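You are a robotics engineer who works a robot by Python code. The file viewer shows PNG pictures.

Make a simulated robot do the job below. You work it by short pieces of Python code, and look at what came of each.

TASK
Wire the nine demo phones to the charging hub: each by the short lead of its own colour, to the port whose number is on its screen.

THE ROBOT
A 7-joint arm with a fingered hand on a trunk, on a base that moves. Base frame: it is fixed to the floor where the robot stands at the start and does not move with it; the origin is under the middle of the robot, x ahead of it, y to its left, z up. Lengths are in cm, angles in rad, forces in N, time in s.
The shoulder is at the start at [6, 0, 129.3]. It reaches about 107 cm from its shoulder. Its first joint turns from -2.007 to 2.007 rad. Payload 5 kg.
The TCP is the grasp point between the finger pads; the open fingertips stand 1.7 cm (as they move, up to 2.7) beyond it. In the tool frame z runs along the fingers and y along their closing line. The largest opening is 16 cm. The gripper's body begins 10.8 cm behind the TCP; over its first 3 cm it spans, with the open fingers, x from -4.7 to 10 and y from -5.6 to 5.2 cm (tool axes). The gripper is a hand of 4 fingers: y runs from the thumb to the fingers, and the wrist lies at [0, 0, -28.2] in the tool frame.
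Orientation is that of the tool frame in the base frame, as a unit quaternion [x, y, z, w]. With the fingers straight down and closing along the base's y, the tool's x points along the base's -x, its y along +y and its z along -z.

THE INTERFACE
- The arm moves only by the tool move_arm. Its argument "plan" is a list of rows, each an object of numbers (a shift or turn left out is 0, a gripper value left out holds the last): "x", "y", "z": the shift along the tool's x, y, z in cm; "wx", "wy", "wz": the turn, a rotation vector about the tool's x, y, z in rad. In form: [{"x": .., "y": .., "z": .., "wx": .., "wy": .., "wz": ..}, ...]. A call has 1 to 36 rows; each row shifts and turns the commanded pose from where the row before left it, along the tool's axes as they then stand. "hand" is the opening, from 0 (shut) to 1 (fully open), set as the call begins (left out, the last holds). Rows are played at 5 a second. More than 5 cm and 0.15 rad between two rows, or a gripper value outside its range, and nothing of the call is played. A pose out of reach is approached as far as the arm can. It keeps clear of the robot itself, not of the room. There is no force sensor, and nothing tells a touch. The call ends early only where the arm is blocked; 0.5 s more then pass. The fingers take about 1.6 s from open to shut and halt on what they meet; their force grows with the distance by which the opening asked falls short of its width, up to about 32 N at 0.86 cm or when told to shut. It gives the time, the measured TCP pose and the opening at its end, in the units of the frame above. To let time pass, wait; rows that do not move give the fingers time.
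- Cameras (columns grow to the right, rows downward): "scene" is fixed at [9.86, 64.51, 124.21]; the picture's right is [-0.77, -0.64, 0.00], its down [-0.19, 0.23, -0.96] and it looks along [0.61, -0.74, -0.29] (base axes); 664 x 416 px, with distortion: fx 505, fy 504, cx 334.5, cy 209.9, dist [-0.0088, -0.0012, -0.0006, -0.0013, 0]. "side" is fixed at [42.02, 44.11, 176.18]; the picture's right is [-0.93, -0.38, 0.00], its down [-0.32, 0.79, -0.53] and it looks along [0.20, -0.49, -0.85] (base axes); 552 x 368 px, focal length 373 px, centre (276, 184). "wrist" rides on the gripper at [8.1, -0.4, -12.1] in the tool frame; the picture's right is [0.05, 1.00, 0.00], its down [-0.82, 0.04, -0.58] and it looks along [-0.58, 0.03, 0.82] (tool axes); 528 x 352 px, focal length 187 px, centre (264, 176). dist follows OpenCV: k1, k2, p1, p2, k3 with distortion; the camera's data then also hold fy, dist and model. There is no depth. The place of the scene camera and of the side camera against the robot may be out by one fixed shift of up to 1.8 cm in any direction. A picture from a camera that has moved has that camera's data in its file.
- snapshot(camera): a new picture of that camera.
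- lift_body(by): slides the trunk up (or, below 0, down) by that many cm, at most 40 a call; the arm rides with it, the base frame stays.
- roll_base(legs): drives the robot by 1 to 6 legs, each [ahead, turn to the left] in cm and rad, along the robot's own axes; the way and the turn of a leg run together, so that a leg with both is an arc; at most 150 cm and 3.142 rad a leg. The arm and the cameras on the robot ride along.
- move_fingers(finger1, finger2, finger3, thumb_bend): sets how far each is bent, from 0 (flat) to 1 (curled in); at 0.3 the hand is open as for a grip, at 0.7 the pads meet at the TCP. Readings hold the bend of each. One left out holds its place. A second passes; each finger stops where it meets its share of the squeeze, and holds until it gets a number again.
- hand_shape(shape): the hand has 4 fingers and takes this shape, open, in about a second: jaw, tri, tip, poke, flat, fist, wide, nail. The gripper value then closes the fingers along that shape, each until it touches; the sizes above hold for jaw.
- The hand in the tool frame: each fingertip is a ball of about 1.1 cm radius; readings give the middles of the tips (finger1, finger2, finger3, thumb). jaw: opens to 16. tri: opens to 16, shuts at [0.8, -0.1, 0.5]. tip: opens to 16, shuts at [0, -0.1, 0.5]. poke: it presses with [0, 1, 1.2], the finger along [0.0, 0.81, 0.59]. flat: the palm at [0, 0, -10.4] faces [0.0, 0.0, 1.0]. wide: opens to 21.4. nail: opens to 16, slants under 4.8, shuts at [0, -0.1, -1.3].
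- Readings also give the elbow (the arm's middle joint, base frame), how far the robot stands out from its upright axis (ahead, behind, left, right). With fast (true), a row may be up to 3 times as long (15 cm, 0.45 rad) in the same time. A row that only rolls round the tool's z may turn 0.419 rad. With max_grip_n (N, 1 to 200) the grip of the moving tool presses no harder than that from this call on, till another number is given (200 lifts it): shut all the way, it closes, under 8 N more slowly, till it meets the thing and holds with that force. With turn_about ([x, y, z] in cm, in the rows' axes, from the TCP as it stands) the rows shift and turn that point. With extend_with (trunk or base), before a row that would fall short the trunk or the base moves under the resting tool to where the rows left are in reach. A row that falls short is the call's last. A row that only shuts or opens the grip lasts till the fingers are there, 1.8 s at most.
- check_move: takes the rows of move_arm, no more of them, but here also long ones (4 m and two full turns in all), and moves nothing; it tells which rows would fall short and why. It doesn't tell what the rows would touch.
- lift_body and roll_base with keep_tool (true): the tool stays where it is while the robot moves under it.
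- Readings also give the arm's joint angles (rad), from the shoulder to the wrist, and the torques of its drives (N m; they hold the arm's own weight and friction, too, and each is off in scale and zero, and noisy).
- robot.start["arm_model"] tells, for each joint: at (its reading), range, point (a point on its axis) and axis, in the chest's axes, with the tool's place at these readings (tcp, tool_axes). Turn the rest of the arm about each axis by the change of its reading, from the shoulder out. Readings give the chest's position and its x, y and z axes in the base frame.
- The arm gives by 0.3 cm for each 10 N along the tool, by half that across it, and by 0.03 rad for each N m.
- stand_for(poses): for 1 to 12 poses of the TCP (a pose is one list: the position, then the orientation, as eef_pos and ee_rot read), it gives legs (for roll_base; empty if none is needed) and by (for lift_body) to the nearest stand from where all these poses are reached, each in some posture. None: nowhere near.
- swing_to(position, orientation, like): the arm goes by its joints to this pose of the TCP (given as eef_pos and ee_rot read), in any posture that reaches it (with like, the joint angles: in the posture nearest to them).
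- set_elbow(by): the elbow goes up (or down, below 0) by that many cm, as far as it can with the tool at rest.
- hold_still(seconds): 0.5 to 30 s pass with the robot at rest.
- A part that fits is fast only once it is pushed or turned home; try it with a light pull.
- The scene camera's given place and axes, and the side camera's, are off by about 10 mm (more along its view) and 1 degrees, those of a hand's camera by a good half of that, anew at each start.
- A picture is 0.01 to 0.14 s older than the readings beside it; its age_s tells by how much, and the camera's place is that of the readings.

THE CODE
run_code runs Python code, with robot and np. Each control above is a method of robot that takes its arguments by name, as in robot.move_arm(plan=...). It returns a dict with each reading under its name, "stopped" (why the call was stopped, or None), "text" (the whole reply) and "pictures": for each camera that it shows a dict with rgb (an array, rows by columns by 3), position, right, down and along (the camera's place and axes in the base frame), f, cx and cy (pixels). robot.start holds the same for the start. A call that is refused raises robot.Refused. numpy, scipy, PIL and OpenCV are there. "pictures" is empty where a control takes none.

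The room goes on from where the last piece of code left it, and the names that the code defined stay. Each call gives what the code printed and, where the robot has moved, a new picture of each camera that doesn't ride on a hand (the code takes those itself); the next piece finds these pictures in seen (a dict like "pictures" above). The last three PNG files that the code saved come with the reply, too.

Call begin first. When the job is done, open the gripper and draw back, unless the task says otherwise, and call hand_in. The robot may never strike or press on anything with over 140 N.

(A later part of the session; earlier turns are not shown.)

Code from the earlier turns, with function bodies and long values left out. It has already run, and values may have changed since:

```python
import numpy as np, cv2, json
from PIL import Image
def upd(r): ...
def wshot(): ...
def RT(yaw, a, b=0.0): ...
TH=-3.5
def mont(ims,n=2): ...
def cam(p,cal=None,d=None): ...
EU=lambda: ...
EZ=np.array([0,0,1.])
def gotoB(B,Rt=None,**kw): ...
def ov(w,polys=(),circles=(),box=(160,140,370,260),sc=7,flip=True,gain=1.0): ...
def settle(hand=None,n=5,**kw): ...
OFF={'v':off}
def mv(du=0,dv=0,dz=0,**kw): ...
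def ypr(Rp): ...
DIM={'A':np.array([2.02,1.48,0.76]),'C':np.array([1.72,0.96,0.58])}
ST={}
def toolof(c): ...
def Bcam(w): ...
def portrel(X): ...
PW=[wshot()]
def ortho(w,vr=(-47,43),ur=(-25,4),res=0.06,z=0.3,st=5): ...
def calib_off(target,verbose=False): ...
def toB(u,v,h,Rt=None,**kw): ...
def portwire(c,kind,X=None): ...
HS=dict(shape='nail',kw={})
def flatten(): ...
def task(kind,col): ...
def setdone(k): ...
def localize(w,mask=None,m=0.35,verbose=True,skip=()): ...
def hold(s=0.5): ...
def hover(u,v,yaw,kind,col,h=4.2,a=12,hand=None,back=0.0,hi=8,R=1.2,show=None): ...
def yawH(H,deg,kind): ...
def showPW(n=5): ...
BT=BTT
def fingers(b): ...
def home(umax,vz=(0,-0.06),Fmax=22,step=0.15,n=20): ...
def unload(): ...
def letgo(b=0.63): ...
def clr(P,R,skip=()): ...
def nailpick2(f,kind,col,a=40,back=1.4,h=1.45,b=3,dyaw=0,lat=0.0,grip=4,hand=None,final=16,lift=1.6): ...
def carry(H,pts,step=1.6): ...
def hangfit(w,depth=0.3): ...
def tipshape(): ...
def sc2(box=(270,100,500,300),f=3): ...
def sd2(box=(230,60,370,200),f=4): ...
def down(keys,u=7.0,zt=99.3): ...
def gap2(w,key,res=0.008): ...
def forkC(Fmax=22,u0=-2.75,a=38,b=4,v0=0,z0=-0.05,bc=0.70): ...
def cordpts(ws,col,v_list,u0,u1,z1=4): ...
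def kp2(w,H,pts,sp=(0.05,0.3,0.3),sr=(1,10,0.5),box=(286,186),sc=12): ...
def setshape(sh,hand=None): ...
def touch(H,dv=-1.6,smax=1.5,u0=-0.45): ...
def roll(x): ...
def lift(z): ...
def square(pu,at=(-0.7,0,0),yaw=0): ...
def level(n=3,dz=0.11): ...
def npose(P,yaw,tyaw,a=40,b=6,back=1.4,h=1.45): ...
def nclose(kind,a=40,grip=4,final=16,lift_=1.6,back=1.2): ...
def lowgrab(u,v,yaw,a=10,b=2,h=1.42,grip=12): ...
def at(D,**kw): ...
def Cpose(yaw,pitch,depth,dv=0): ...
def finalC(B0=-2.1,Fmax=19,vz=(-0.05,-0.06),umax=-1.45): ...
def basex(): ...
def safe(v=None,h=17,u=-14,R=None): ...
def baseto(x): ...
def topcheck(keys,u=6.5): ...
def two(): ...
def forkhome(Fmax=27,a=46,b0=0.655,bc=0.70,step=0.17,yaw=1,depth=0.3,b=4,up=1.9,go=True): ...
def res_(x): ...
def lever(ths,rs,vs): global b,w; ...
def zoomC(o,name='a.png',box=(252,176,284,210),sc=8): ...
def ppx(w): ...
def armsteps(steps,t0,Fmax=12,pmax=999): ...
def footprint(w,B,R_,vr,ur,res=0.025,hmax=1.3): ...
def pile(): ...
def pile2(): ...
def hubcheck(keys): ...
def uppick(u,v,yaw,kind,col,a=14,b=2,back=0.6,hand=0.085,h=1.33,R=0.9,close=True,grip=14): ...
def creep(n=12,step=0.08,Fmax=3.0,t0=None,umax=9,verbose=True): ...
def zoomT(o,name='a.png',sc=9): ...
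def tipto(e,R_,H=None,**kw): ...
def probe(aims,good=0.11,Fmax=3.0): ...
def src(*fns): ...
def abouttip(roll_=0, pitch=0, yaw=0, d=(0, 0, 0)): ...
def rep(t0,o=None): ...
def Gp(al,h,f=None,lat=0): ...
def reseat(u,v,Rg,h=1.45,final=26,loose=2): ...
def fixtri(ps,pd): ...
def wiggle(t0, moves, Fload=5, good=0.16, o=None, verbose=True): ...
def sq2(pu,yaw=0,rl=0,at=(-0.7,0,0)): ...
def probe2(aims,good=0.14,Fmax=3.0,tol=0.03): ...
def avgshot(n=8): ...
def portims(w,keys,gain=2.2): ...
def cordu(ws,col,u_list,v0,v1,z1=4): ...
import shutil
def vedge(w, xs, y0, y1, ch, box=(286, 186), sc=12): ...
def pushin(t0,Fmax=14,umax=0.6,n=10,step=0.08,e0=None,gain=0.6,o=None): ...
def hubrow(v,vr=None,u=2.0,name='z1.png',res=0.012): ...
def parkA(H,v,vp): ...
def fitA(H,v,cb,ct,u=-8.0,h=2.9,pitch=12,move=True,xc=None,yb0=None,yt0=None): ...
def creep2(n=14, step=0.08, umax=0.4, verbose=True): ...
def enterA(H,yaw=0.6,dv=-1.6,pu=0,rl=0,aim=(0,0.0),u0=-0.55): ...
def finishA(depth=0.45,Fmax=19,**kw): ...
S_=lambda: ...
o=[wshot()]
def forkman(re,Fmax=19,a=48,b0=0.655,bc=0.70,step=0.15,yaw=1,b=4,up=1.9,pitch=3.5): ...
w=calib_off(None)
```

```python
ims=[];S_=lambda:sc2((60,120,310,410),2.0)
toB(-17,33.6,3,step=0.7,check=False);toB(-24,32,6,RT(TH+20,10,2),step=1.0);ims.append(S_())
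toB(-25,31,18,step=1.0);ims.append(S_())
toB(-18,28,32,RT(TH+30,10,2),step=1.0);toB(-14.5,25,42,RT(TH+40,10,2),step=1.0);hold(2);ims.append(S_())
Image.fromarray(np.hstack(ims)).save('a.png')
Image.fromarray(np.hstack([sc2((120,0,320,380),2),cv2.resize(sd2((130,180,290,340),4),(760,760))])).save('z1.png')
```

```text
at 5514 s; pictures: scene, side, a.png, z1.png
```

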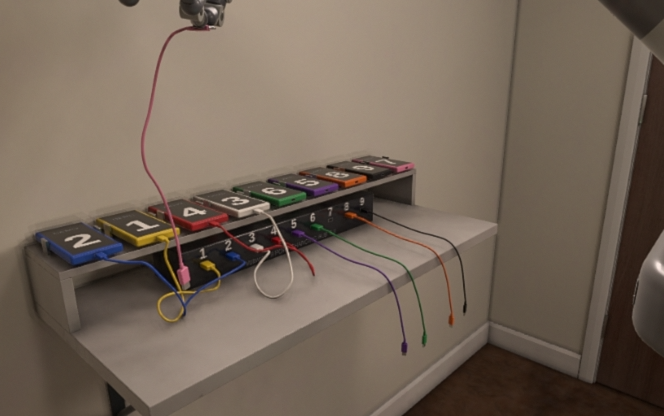

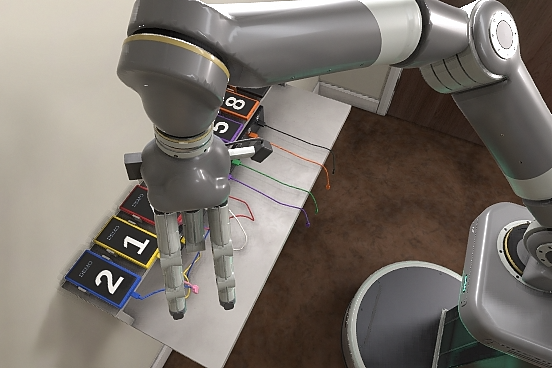

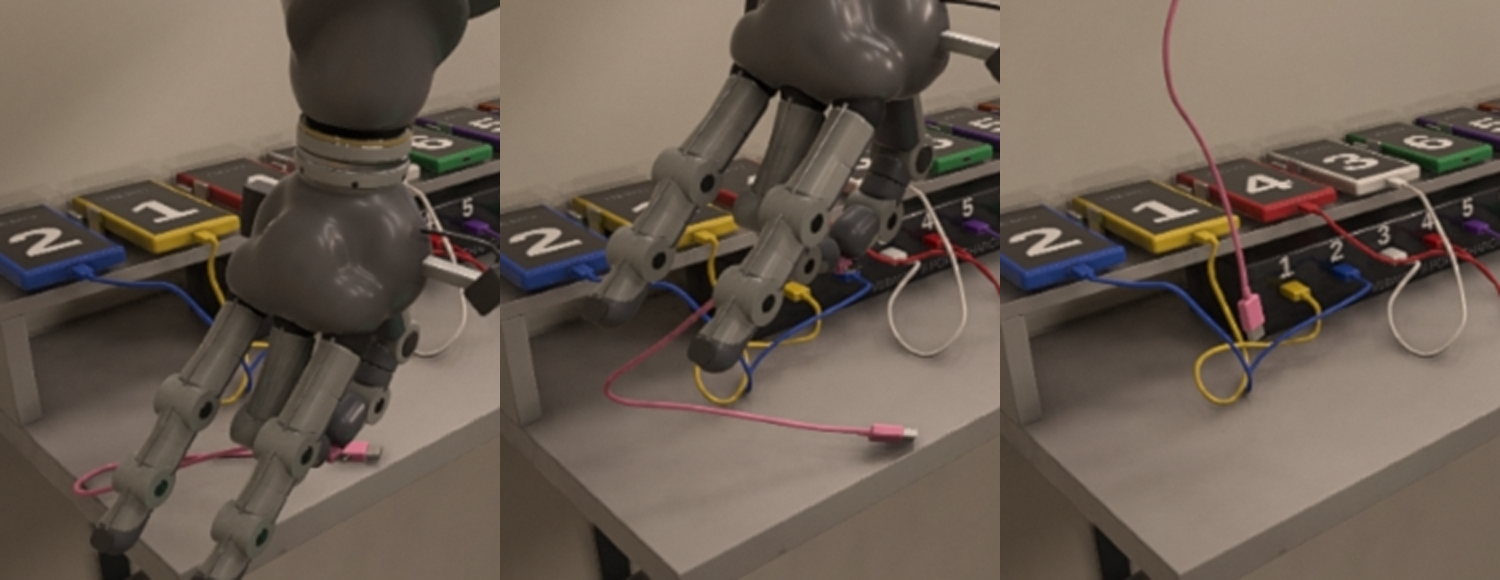

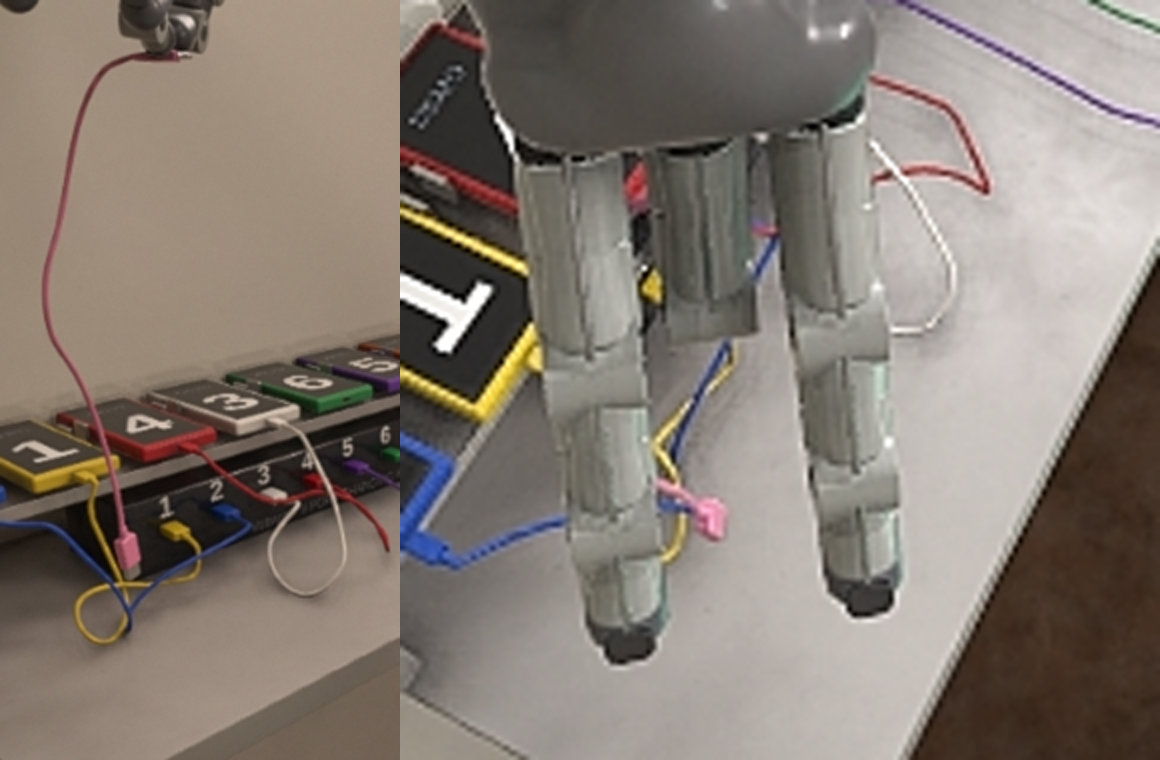

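```python
toB(-14,26,41,RT(TH+85,10,2),step=1.0,rstep=0.06);hold(2.5)
Image.fromarray(np.hstack([sc2((80,0,280,380),2),cv2.resize(sd2((130,200,290,360),4),(760,760))])).save('z1.png')
```

```text
at 5520 s; pictures: scene, side, z1.png
```

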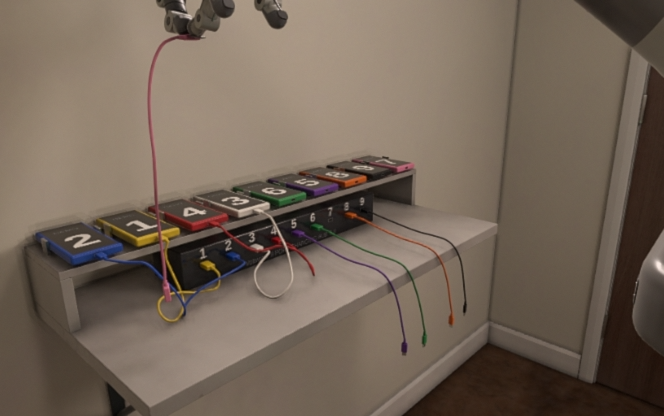

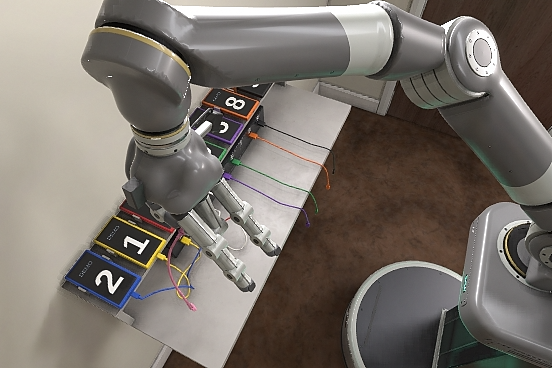

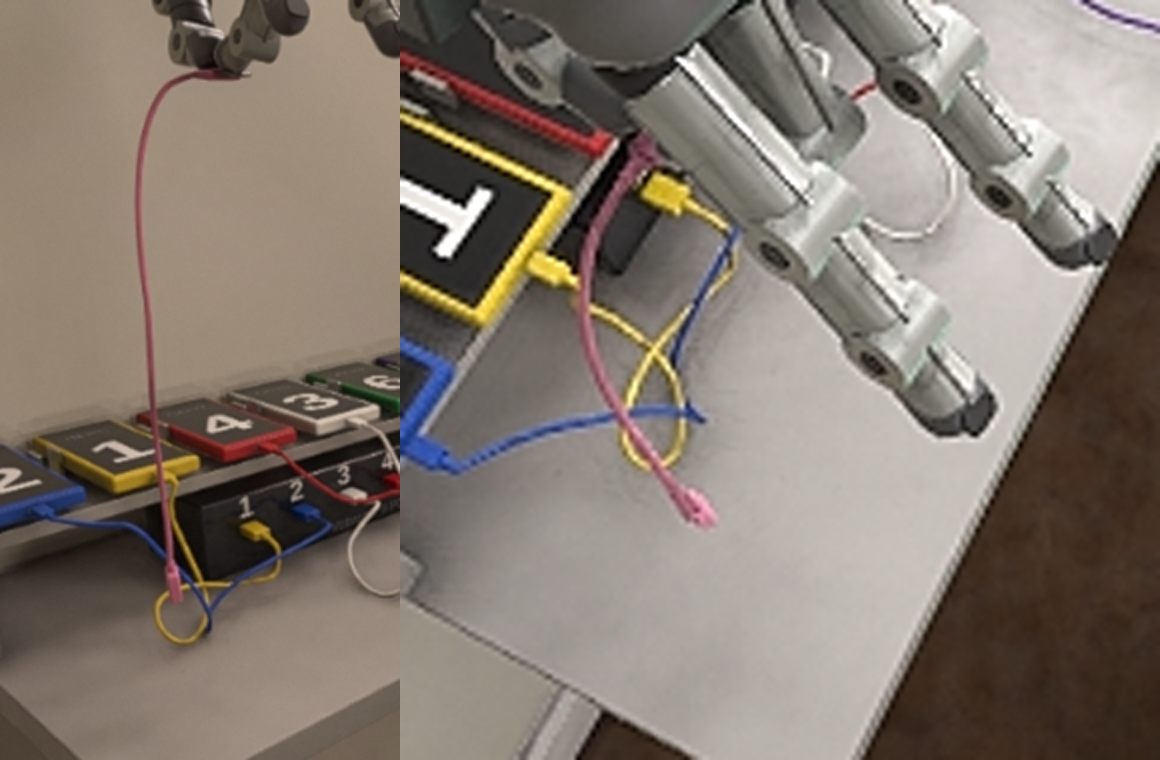

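```python
pa=fixtri((168.5,303),(195,311));print(pa.round(1));hA=41-pa[2];du,dv=pa[0]+14,pa[1]-26;ims=[];S_=lambda:sc2((100,120,400,410),1.8)
toB(-10-du,34.5-dv,hA+0.7,step=1.0);hold(1.0);toB(-11.5-du,32.5-dv,hA-0.6,step=0.6);toB(-16-du,26-dv,hA-2.5,step=0.7);ims.append(S_())
toB(-20,13,hA-9,step=0.8);ims.append(S_())
toB(-20,5,15,step=0.8);ims.append(S_())
Image.fromarray(np.hstack(ims)).save('a.png')
```

```text
[-11.6  31.9   6.3]
at 5534 s; pictures: scene, side, a.png
```

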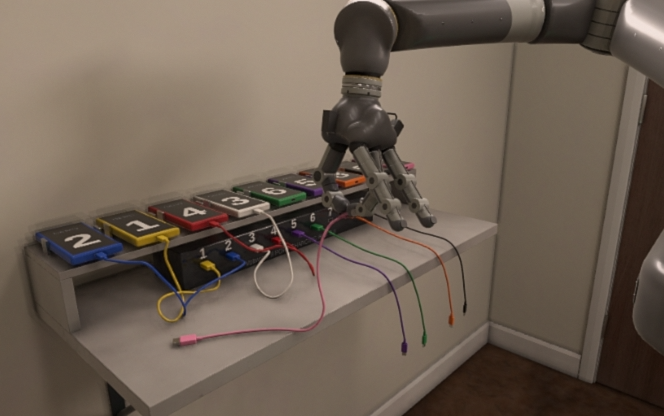

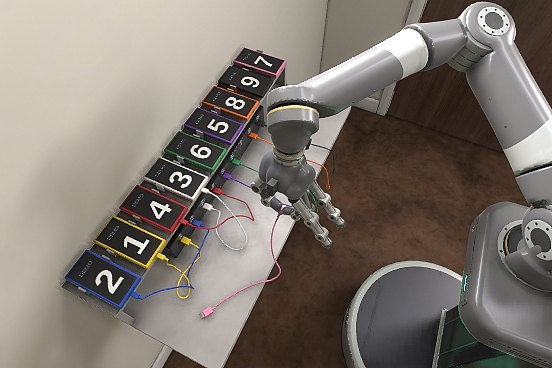

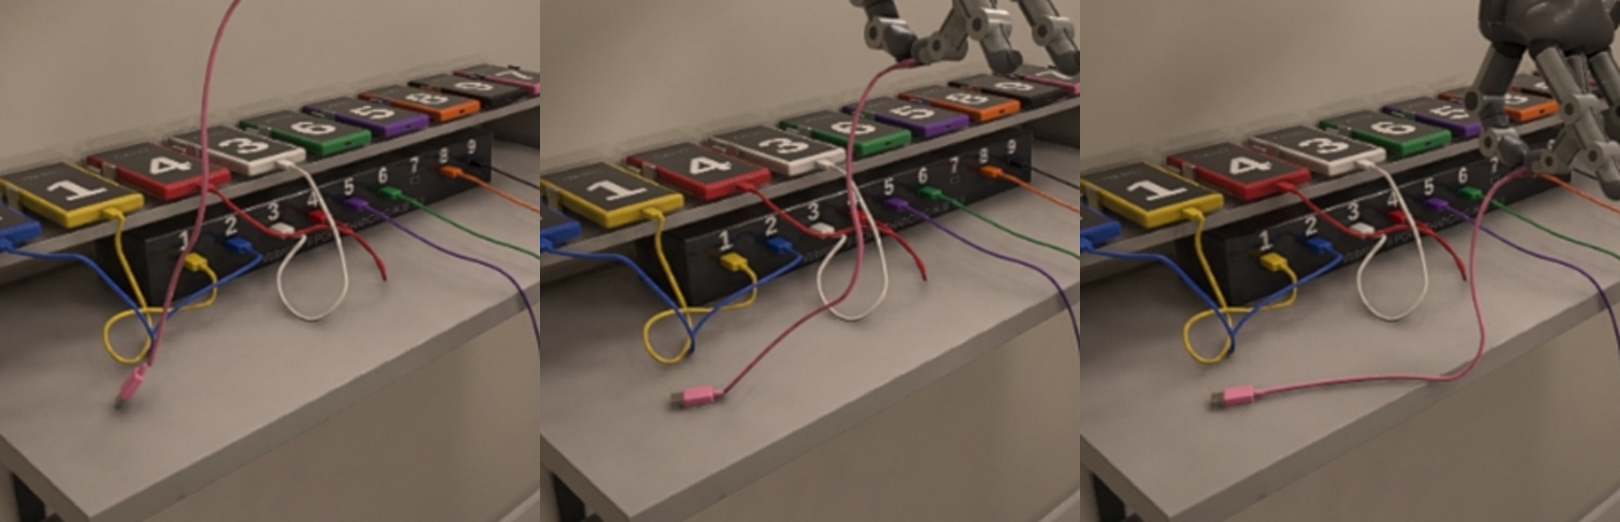

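```python
toB(-17.5,5,7,RT(TH+95,10,2),step=0.8);toB(-16.8,6,1.9,step=0.7);i0=S_();settle(0.16,max_grip_n=32);flatten();hold(0.5);mv(-1,0,6,step=1);i1=S_()
toB(-14,22,14,RT(TH+50,0),step=1.5);settle(0.10);flatten();hold();w=calib_off(None);w1=w
Image.fromarray(ortho(w,vr=(8,41),ur=(-27,-4),res=0.035,st=2)).save('a.png')
Image.fromarray(np.hstack([i0,i1])).save('z1.png')
```

```text
idle [3.06, 12.44, -1.4] [-2.98, 12.66, -1.71]
  idle [2.99, 12.69, -1.59] [-3.02, 12.71, -1.68]
at 5552 s; pictures: scene, side, a.png, z1.png
```

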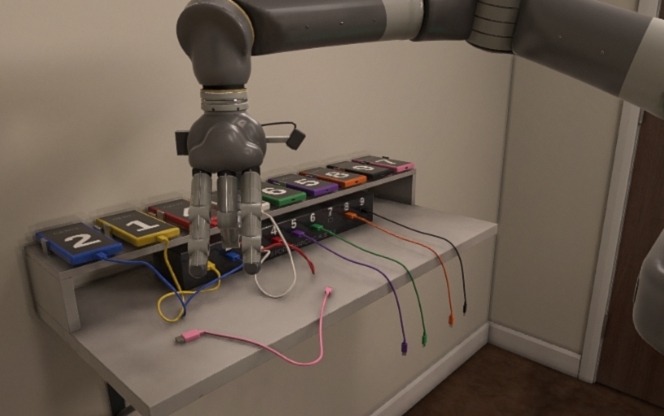

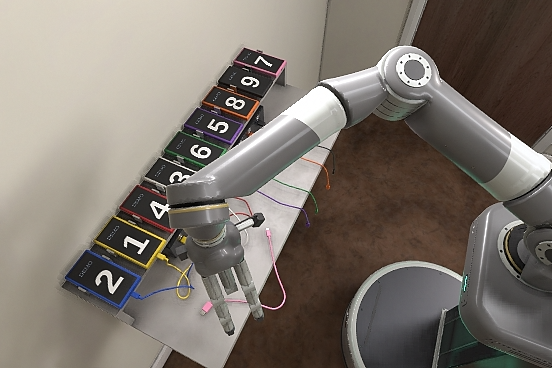

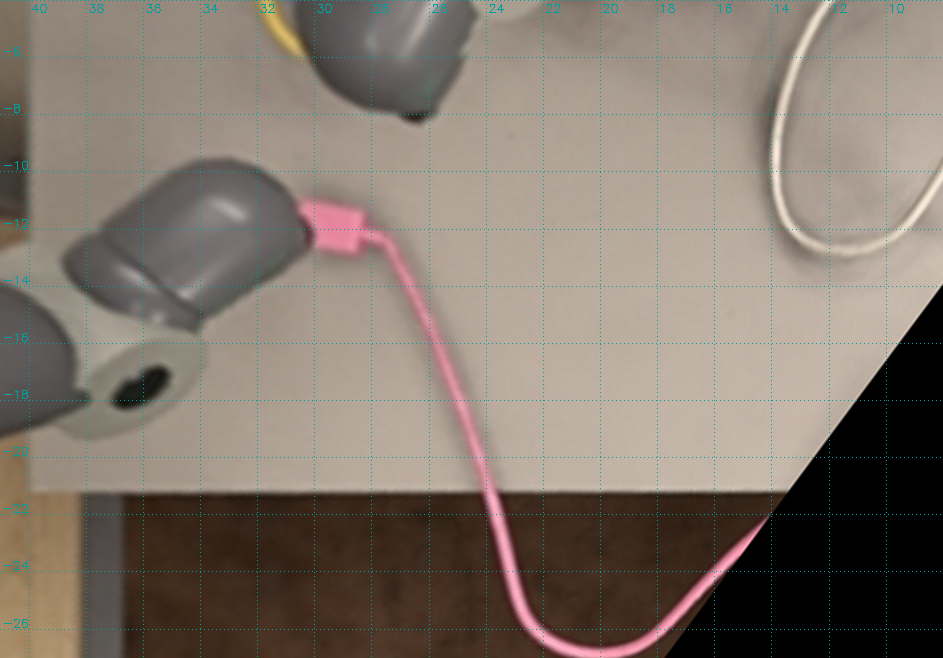

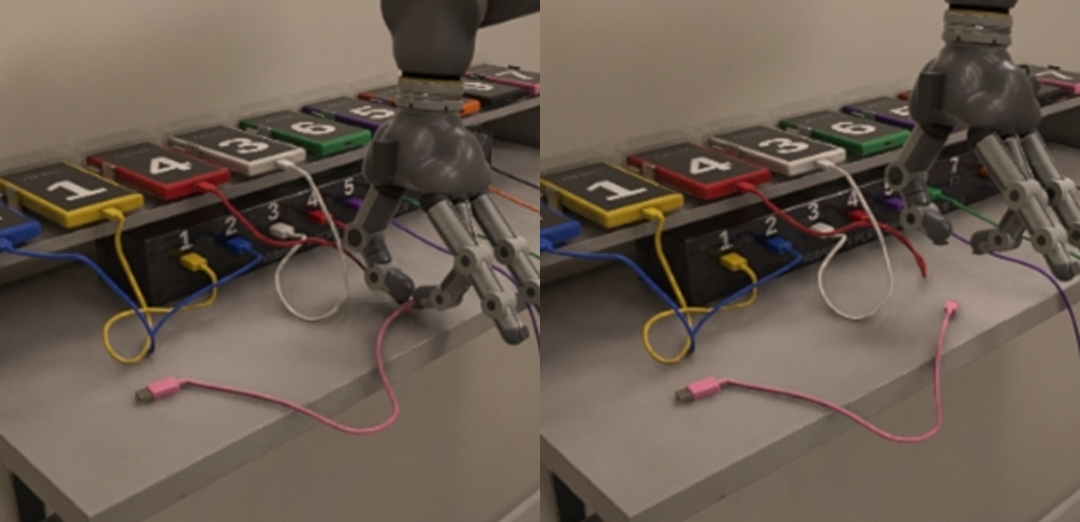

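```python
w,f=hover(-11.9,29.4,76,'A','pink',hand=0.1,show=True);flatten();shutil.copy('z2.png','z1.png')
H=nailpick2(f,'A','pink',a=40,back=1.4,h=1.42,b=3,hand=0.1,final=22);ST['H']=H
```

```text
hover [-12.09  29.46  85.47] [78.81  0.   -0.  ] rms 0.18 n 60 dx [ 0.    0.   -0.   -0.   -0.   -0.09]
  idle [3.02, 12.53, -1.65] [-2.97, 12.71, -1.7]
  err [-0.24 -0.22 -0.71] k 0 Fz -0 n 48 0.48
  err [ 0.17  0.05 -0.12] k 0 Fz -3 n 42 0.54
  err [-0.07 -0.04 -0.25] k 0 Fz -4 n 45 1.11
  err [ 0.02  0.05 -0.27] k 0 Fz -4 n 45 0.66
  err [-0.03  0.03 -0.05] k 0 Fz -6 n 39 0.68
  idle [3.04, 12.64, -1.57] [-2.92, 12.53, -1.64]
  gap 1.52 [ 0.05  1.4  -1.11] [-0.03 -1.72 -1.31]
at 5577 s; pictures: scene, side, z2.png, z1.png, a.png
```

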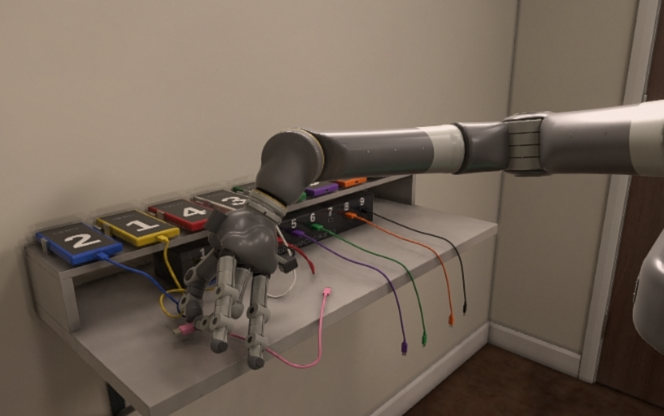

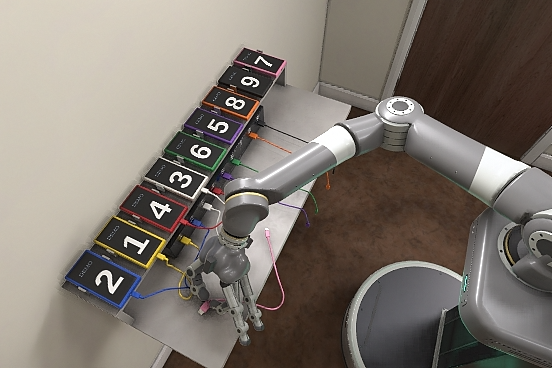

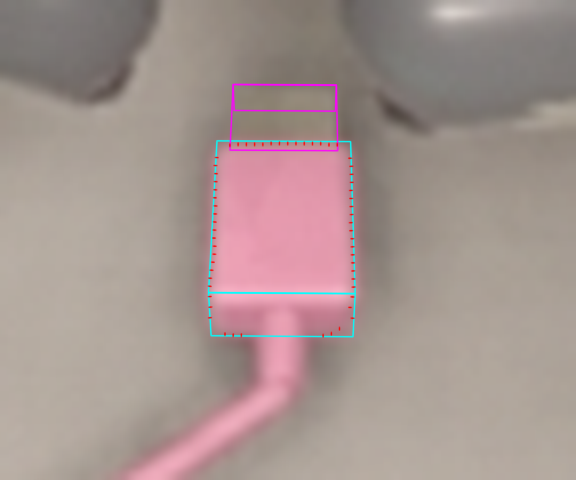

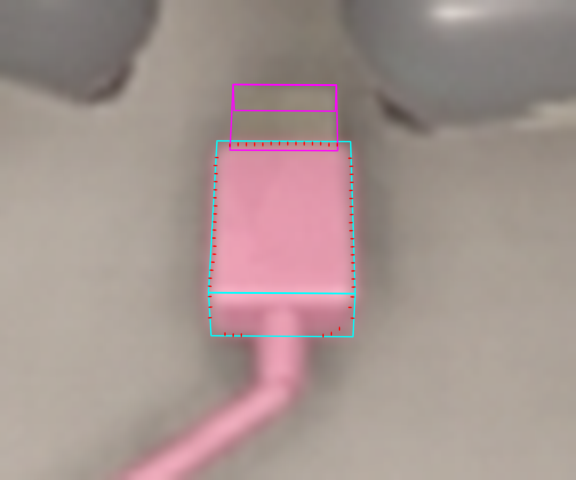

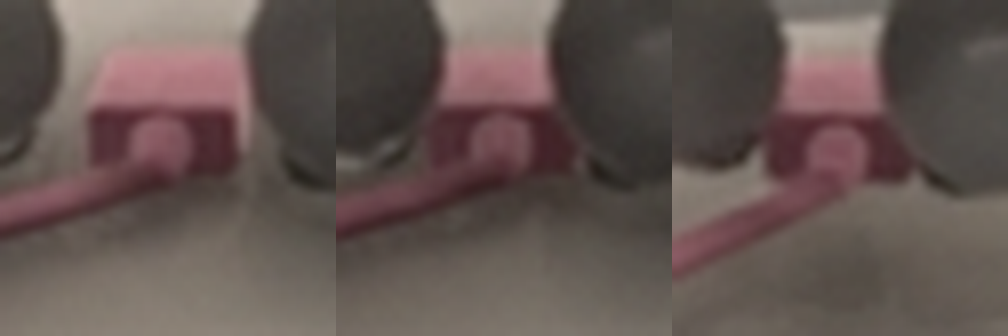

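```python
Hp=H;ims=[]
carry(H,[(-14,27,8,65),(-18,22,18,40),(-21,16,30,15),(-23,12,39,0)],step=1.1);ims.append(sc2((200,0,480,400),2))
carry(H,[(-24.5,-14.5,39,0)],step=1.5);hold(1.5);carry(H,[(-23.5,-14.5,18,0)],step=1.5);hold(0.5);ims.append(sc2((240,0,520,400),2));carry(H,[(-15,-14,11,0),(-10,-13.2,7,0)],step=1.2)
H=fitA(Hp,-13.0,(0,1,0),(1,-1,0),h=3.3,u=-7.5,pitch=14);ims.append(sc2((240,0,520,400),2))
Image.fromarray(np.hstack(ims)).save('a.png')
```

```text
xl 119 bot [320. 321. 322. 323. 324. 324. 325.] slope 1.4 top [128. 129. 129. 129. 130. 129. 130.] slope 1.0 model [219. 342.] [239. 143.]
  kp dx [-0.   -0.06  0.09] [-0.3 -1.4  0. ] res [-0.03  0.03 -0.    0.  ]
   [-0.35 -0.12  0.41] [-1.3 -1.4  0. ]
at 5602 s; pictures: scene, side, z1.png, a.png
```

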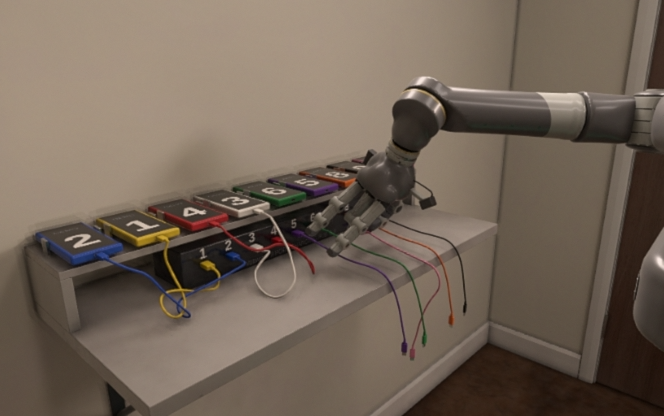

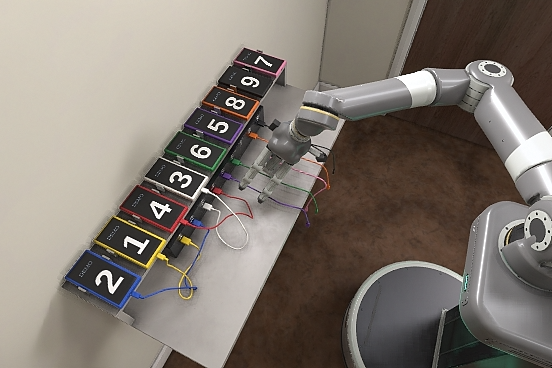

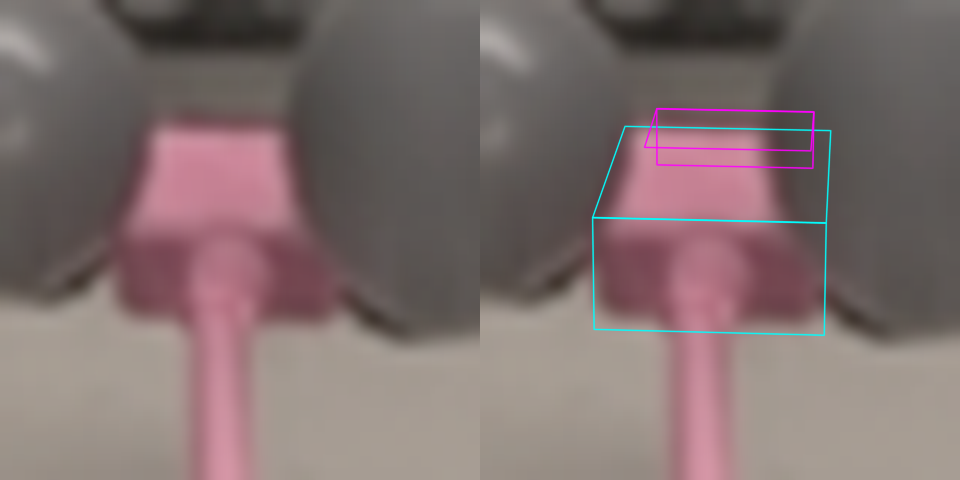

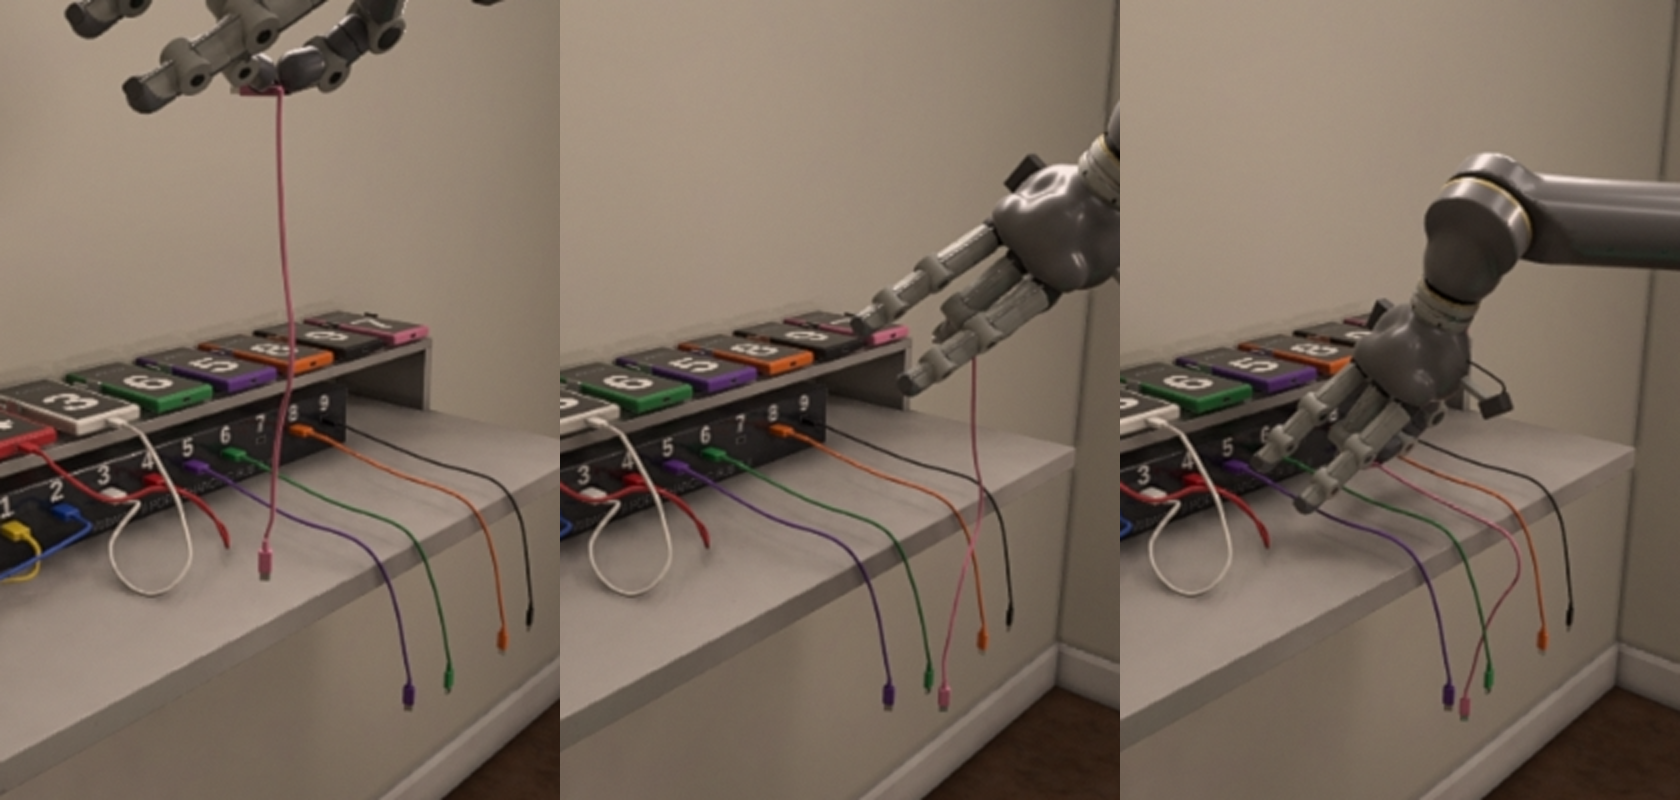

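```python
o,t0,L=enterA(yawH(H,0.0,'A'),yaw=0.8,dv=-1.5)
```

```text
sq [-2.07 -1.43  0.09] [ 0.8 -0.1  0.2] tool [-0.5 38.5  1.9] {'hub/f3': 0.24, 'plug HP8/thumb': -0.1}
  sq [-0.85 -1.47 -0.06] [ 0.7 -0.1  0.2] tool [-0.6 38.4  1.9] {'hub/f3': 0.14, 'plug HP8/thumb': -0.25}
  fine r [-0.49 -1.45 -0.  ]
   [-0.43 -1.45 0.03|-1] [-0.34 -1.45 0.03|0] [-0.27 -1.44 0.04|-0] [-0.23 -1.44 0.03|-1] [-0.23 -1.43 0.03|1] [-0.23 -1.42 0.04|0]
  fine rmmrll [-0.28 -0.01  0.02]
   [-0.19 -0.01 0.03|0] [-0.07 -0.00 0.02|0] [0.02 0.01 0.05|-1] [0.12 0.01 0.03|0] [0.16 0.02 0.03|0] [0.17 0.01 0.03|1] [0.19 0.02 0.02|2] [0.20 0.01 0.03|3]
  slip [-0.   0.  -0.1] [ 0.7 -0.2  0.2] {'hub/f3': 0.57, 'shelf/f3': 0.96, 'phones/f3': 1.36, 'plug HP6/f2': 0.61, 'plug HP8/thumb': 0.42}
at 5625 s; pictures: scene, side, a.png
```

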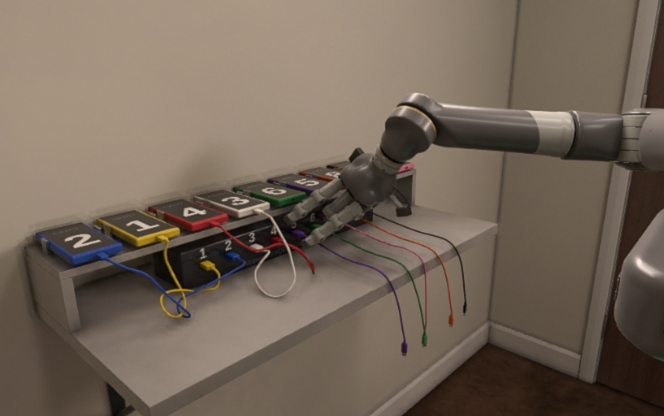

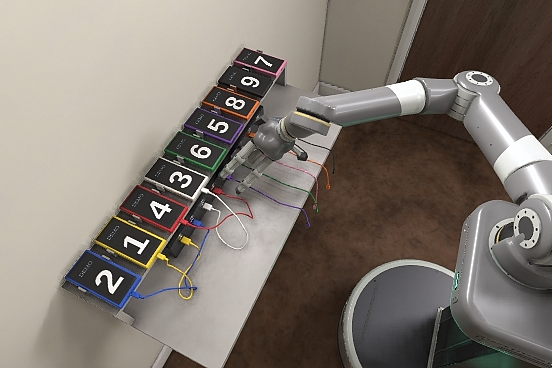

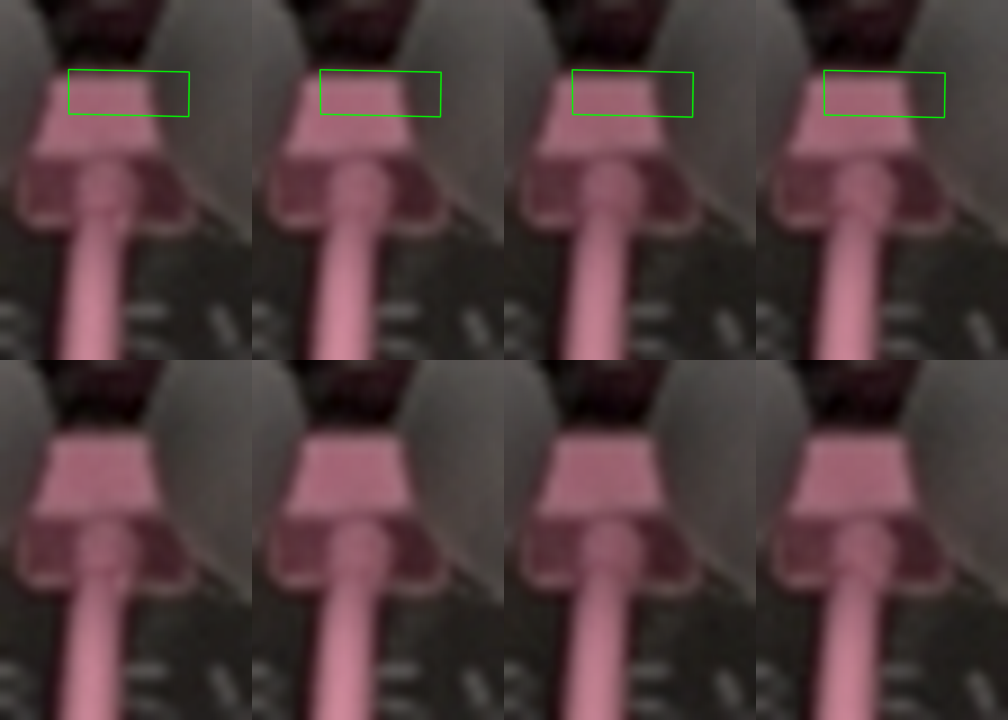

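```python
o,e,F=pushin(t0,Fmax=12,umax=0.48,e0=np.array([0,0.01,0.02]));PW[:]=o;showPW(6);p,R=toolof(cam(o[-1]));print(clr(p,R))
R_=RT(TH+1,48,4);HS0=dict(HS);tipshape()
for b_ in(4,2,0):
    R_=RT(TH+1,48,b_);print(b_,clr(ST['port']-3.0*EU()-R_.apply(BT),R_))
HS.update(HS0);BT=np.array([0,-0.05,-1.3]);print(HS)
```

```text
0.20 0.01 0.03 | F -1.1 0.1 0.3 | slip -0.1 -0.0 -0.1
  0.20 0.01 0.02 | F 4.5 1.5 -1.1 | slip 0.0 0.0 -0.0
  0.20 0.03 0.02 | F 2.9 0.9 -0.4 | slip 0.0 -0.0 -0.1
  0.18 0.03 0.02 | F 5.5 1.4 0.4 | slip 0.0 0.0 -0.1
  0.32 0.02 0.06 | F 9.4 0.7 -1.4 | slip -0.2 -0.0 -0.1
  0.35 0.01 0.06 | F 9.2 0.9 -0.7 | slip -0.2 0.0 -0.1
  0.48 -0.03 0.14 | F 10.7 0.5 -2.4 | slip -1.2 -0.6 -0.1
  0.47 -0.02 0.13 | F 9.5 0.6 -1.9 | slip -1.1 -0.7 -0.1
  0.70 -0.01 -0.04 | F 5.9 0.4 -1.3 | slip -1.0 -1.7 0.2
{'hub/f3': 0.13, 'shelf/f3': 0.6, 'phones/f3': 1.0, 'plug HP6/f2': 0.39, 'plug HP8/thumb': 0.14}
4 {'plug HP6/f2': 0.9, 'plug HP8/thumb': 1.07}
2 {'plug HP6/f2': 0.82, 'plug HP8/thumb': 1.13}
0 {'plug HP6/f2': 0.75, 'plug HP8/thumb': 1.19}
{'shape': 'nail', 'kw': {}}
at 5629 s; pictures: scene, side, a.png
```

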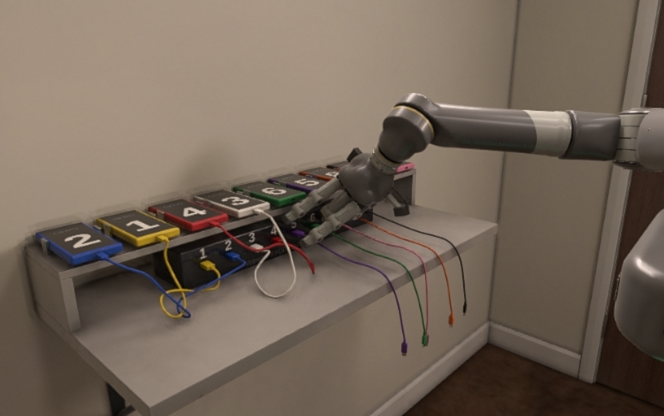

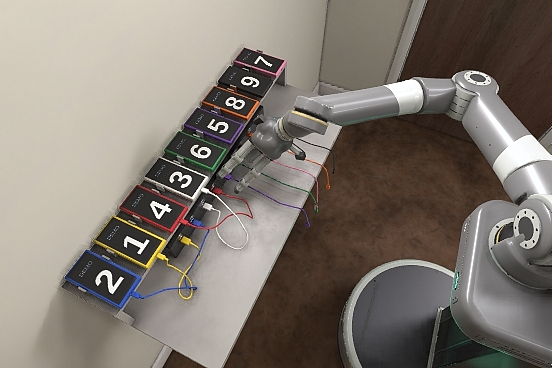

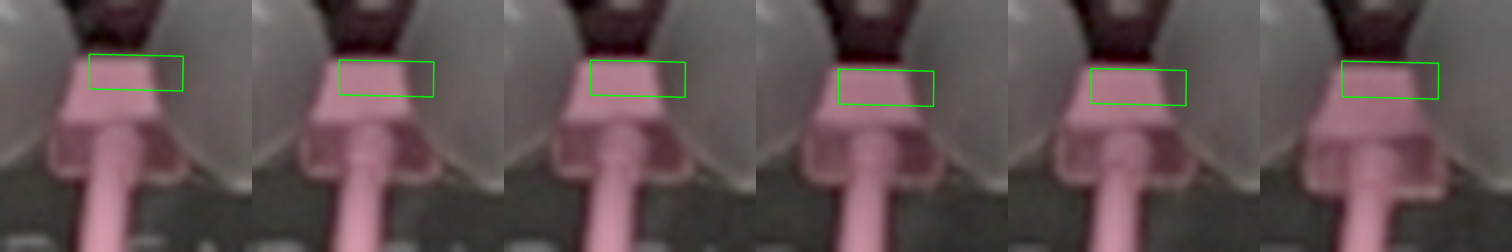

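```python
unload();settle(0.10,max_grip_n=32);flatten();mv(-1.5,0,0.9,check=False);mv(-1.5,0,1.2,check=False);print(basex());baseto(0)
w=avgshot(3);localize(w,skip=ST['skip'],verbose=False);P,Rq,re=hangfit(w,0.35)
why,L=forkman(re,pitch=max(0,ypr(Rq)[1]))
mv(0,0,3,check=False,step=1);safe(h=17,u=-10,v=-13);setshape('nail',0.1);flatten();w=hubrow(-12.9,vr=(-21,-5))
```

```text
idle [3.04, 12.64, -1.57] [-3.05, 12.61, -1.6]
1.54
  hang yaw 1 pitch 3 rear [-2.71 -0.05 -0.16] score 0.211
   force [-3.92 0.09 -0.16|3 0 0|2.61] [-3.73 0.04 0.02|6 1 -0|2.53] [-3.61 -0.05 -0.13|9 0 -0|2.33] [-3.59 -0.08 -0.10|10 -0 0|2.33] [-3.58 0.15 0.11|13 2 0|2.34] [-3.46 0.13 -0.02|13 -0 0|2.35] [-3.28 0.13 0.12|14 0 -0|2.39] [-3.24 0.06 0.03|14 0 -0|2.48] [-3.13 -0.04 -0.06|12 0 -1|2.26] [-3.09 0.08 -0.02|17 1 -1|2.32] [-2.99 0.00 -0.09|19 1 0|2.43] [-3.01 0.07 0.01|26 1 -1|2.37]
  idle [3.03, 12.41, -1.42] [-3.03, 12.51, -1.49]
at 5673 s; pictures: scene, side, z2.png, a.png, z1.png
```

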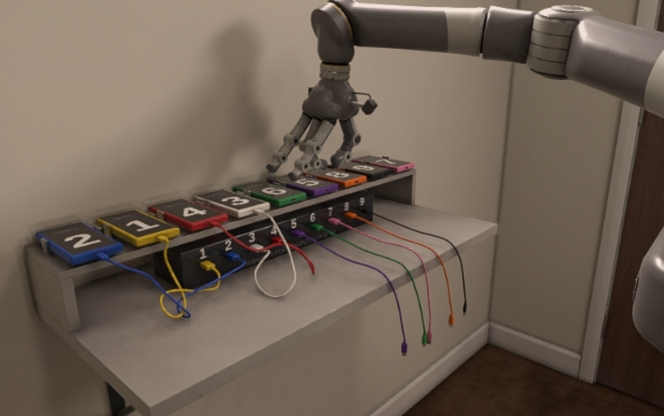

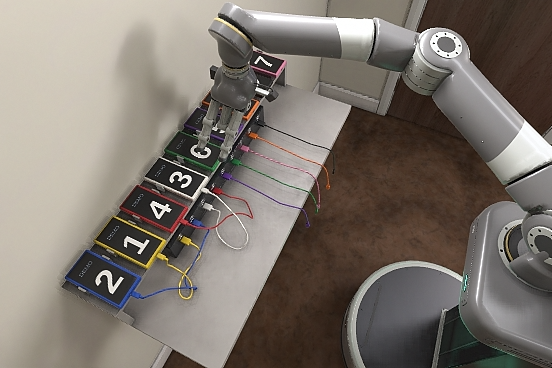

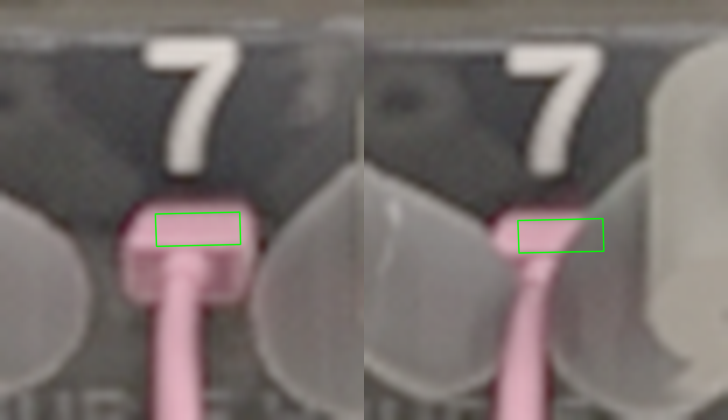

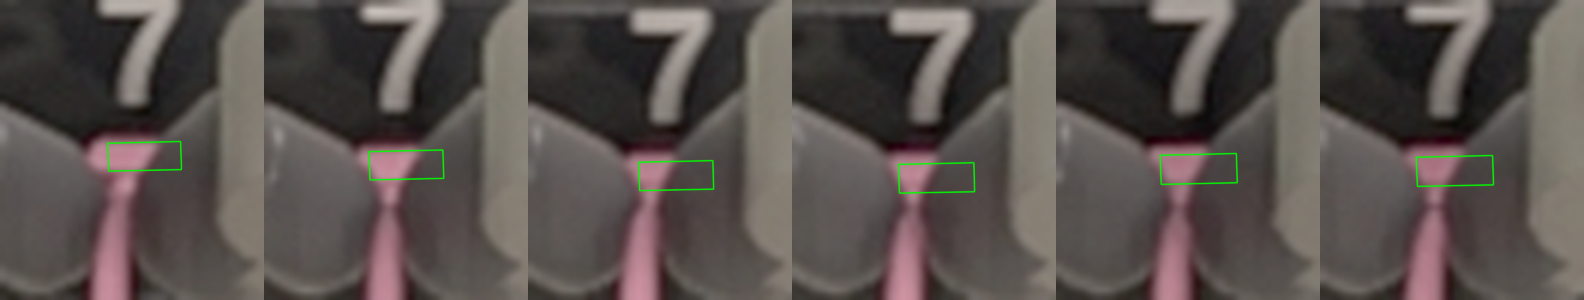

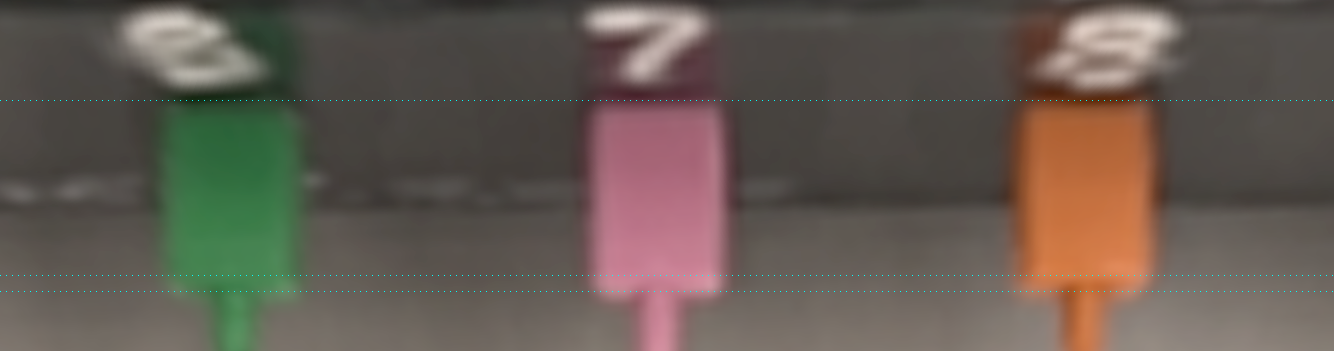

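```python
setdone('HP7')
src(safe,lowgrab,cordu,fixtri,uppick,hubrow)
```

```text
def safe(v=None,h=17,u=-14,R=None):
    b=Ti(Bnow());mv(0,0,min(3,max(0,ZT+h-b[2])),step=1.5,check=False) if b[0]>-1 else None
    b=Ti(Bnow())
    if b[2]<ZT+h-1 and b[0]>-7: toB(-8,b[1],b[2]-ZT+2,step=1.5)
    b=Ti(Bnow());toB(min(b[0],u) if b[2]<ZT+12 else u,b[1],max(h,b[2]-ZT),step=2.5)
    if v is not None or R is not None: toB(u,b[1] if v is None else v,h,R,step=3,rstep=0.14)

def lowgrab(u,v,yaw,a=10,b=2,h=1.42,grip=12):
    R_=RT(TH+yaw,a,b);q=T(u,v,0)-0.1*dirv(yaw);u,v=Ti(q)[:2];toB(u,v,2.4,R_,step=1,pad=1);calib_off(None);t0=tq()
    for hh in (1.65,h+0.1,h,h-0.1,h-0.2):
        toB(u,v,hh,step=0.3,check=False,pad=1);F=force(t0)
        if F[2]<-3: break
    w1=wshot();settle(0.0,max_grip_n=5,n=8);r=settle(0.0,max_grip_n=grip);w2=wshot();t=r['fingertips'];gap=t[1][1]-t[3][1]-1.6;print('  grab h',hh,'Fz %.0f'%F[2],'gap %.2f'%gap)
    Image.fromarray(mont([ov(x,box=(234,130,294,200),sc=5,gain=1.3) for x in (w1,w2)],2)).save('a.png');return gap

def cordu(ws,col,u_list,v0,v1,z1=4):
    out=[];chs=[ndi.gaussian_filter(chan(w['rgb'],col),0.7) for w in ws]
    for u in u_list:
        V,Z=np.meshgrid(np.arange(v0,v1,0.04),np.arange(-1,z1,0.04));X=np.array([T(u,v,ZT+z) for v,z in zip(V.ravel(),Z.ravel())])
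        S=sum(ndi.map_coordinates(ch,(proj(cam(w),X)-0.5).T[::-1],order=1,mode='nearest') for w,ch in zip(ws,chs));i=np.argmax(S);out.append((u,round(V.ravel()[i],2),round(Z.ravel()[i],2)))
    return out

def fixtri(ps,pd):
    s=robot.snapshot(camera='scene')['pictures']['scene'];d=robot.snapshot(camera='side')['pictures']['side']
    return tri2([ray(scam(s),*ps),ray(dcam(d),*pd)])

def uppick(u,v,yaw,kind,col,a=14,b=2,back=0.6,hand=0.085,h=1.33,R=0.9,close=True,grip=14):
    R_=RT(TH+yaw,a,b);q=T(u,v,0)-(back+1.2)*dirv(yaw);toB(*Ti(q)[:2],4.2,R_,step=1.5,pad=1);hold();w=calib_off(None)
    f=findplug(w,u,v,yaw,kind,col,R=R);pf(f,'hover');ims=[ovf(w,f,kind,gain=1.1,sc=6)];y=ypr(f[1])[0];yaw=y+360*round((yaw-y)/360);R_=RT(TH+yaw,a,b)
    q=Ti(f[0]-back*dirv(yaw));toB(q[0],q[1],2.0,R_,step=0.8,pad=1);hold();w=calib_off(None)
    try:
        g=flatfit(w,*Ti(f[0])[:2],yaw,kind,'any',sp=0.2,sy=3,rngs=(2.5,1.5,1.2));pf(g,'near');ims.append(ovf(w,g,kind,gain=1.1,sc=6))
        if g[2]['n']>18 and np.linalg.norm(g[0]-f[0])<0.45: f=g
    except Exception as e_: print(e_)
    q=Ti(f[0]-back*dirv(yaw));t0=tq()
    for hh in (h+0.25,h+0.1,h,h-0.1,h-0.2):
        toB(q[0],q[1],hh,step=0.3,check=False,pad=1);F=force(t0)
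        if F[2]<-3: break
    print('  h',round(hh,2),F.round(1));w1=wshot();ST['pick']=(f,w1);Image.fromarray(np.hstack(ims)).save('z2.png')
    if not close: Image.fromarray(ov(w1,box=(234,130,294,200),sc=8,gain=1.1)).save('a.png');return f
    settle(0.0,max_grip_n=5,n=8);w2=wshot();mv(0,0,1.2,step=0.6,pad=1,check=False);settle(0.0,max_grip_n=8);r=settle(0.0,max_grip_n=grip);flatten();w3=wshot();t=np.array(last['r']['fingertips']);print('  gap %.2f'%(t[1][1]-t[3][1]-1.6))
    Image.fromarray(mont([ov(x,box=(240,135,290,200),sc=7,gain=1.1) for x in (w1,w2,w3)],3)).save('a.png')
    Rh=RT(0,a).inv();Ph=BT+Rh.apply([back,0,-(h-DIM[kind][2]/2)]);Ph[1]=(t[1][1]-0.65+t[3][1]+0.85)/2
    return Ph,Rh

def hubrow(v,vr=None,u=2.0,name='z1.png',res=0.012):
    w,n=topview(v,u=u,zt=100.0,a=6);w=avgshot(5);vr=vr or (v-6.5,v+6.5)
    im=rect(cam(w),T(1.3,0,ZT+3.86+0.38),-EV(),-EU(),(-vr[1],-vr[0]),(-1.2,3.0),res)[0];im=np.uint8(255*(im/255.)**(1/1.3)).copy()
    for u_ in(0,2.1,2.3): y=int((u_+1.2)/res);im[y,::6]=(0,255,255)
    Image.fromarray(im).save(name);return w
at 5673 s; pictures: none, as the robot has not moved
```

```python
w=hubrow(15.7,vr=(5,21),name='z2.png',res=0.014)
safe()
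topcheck(['Pblue','Pyellow','Pred','Pwhite'])
```

```text
Pblue ['Dred']
Pyellow ['Dred']
Pred ['Dgreen']
Pwhite None
at 5696 s; pictures: scene, side, z2.png, z1.png
```

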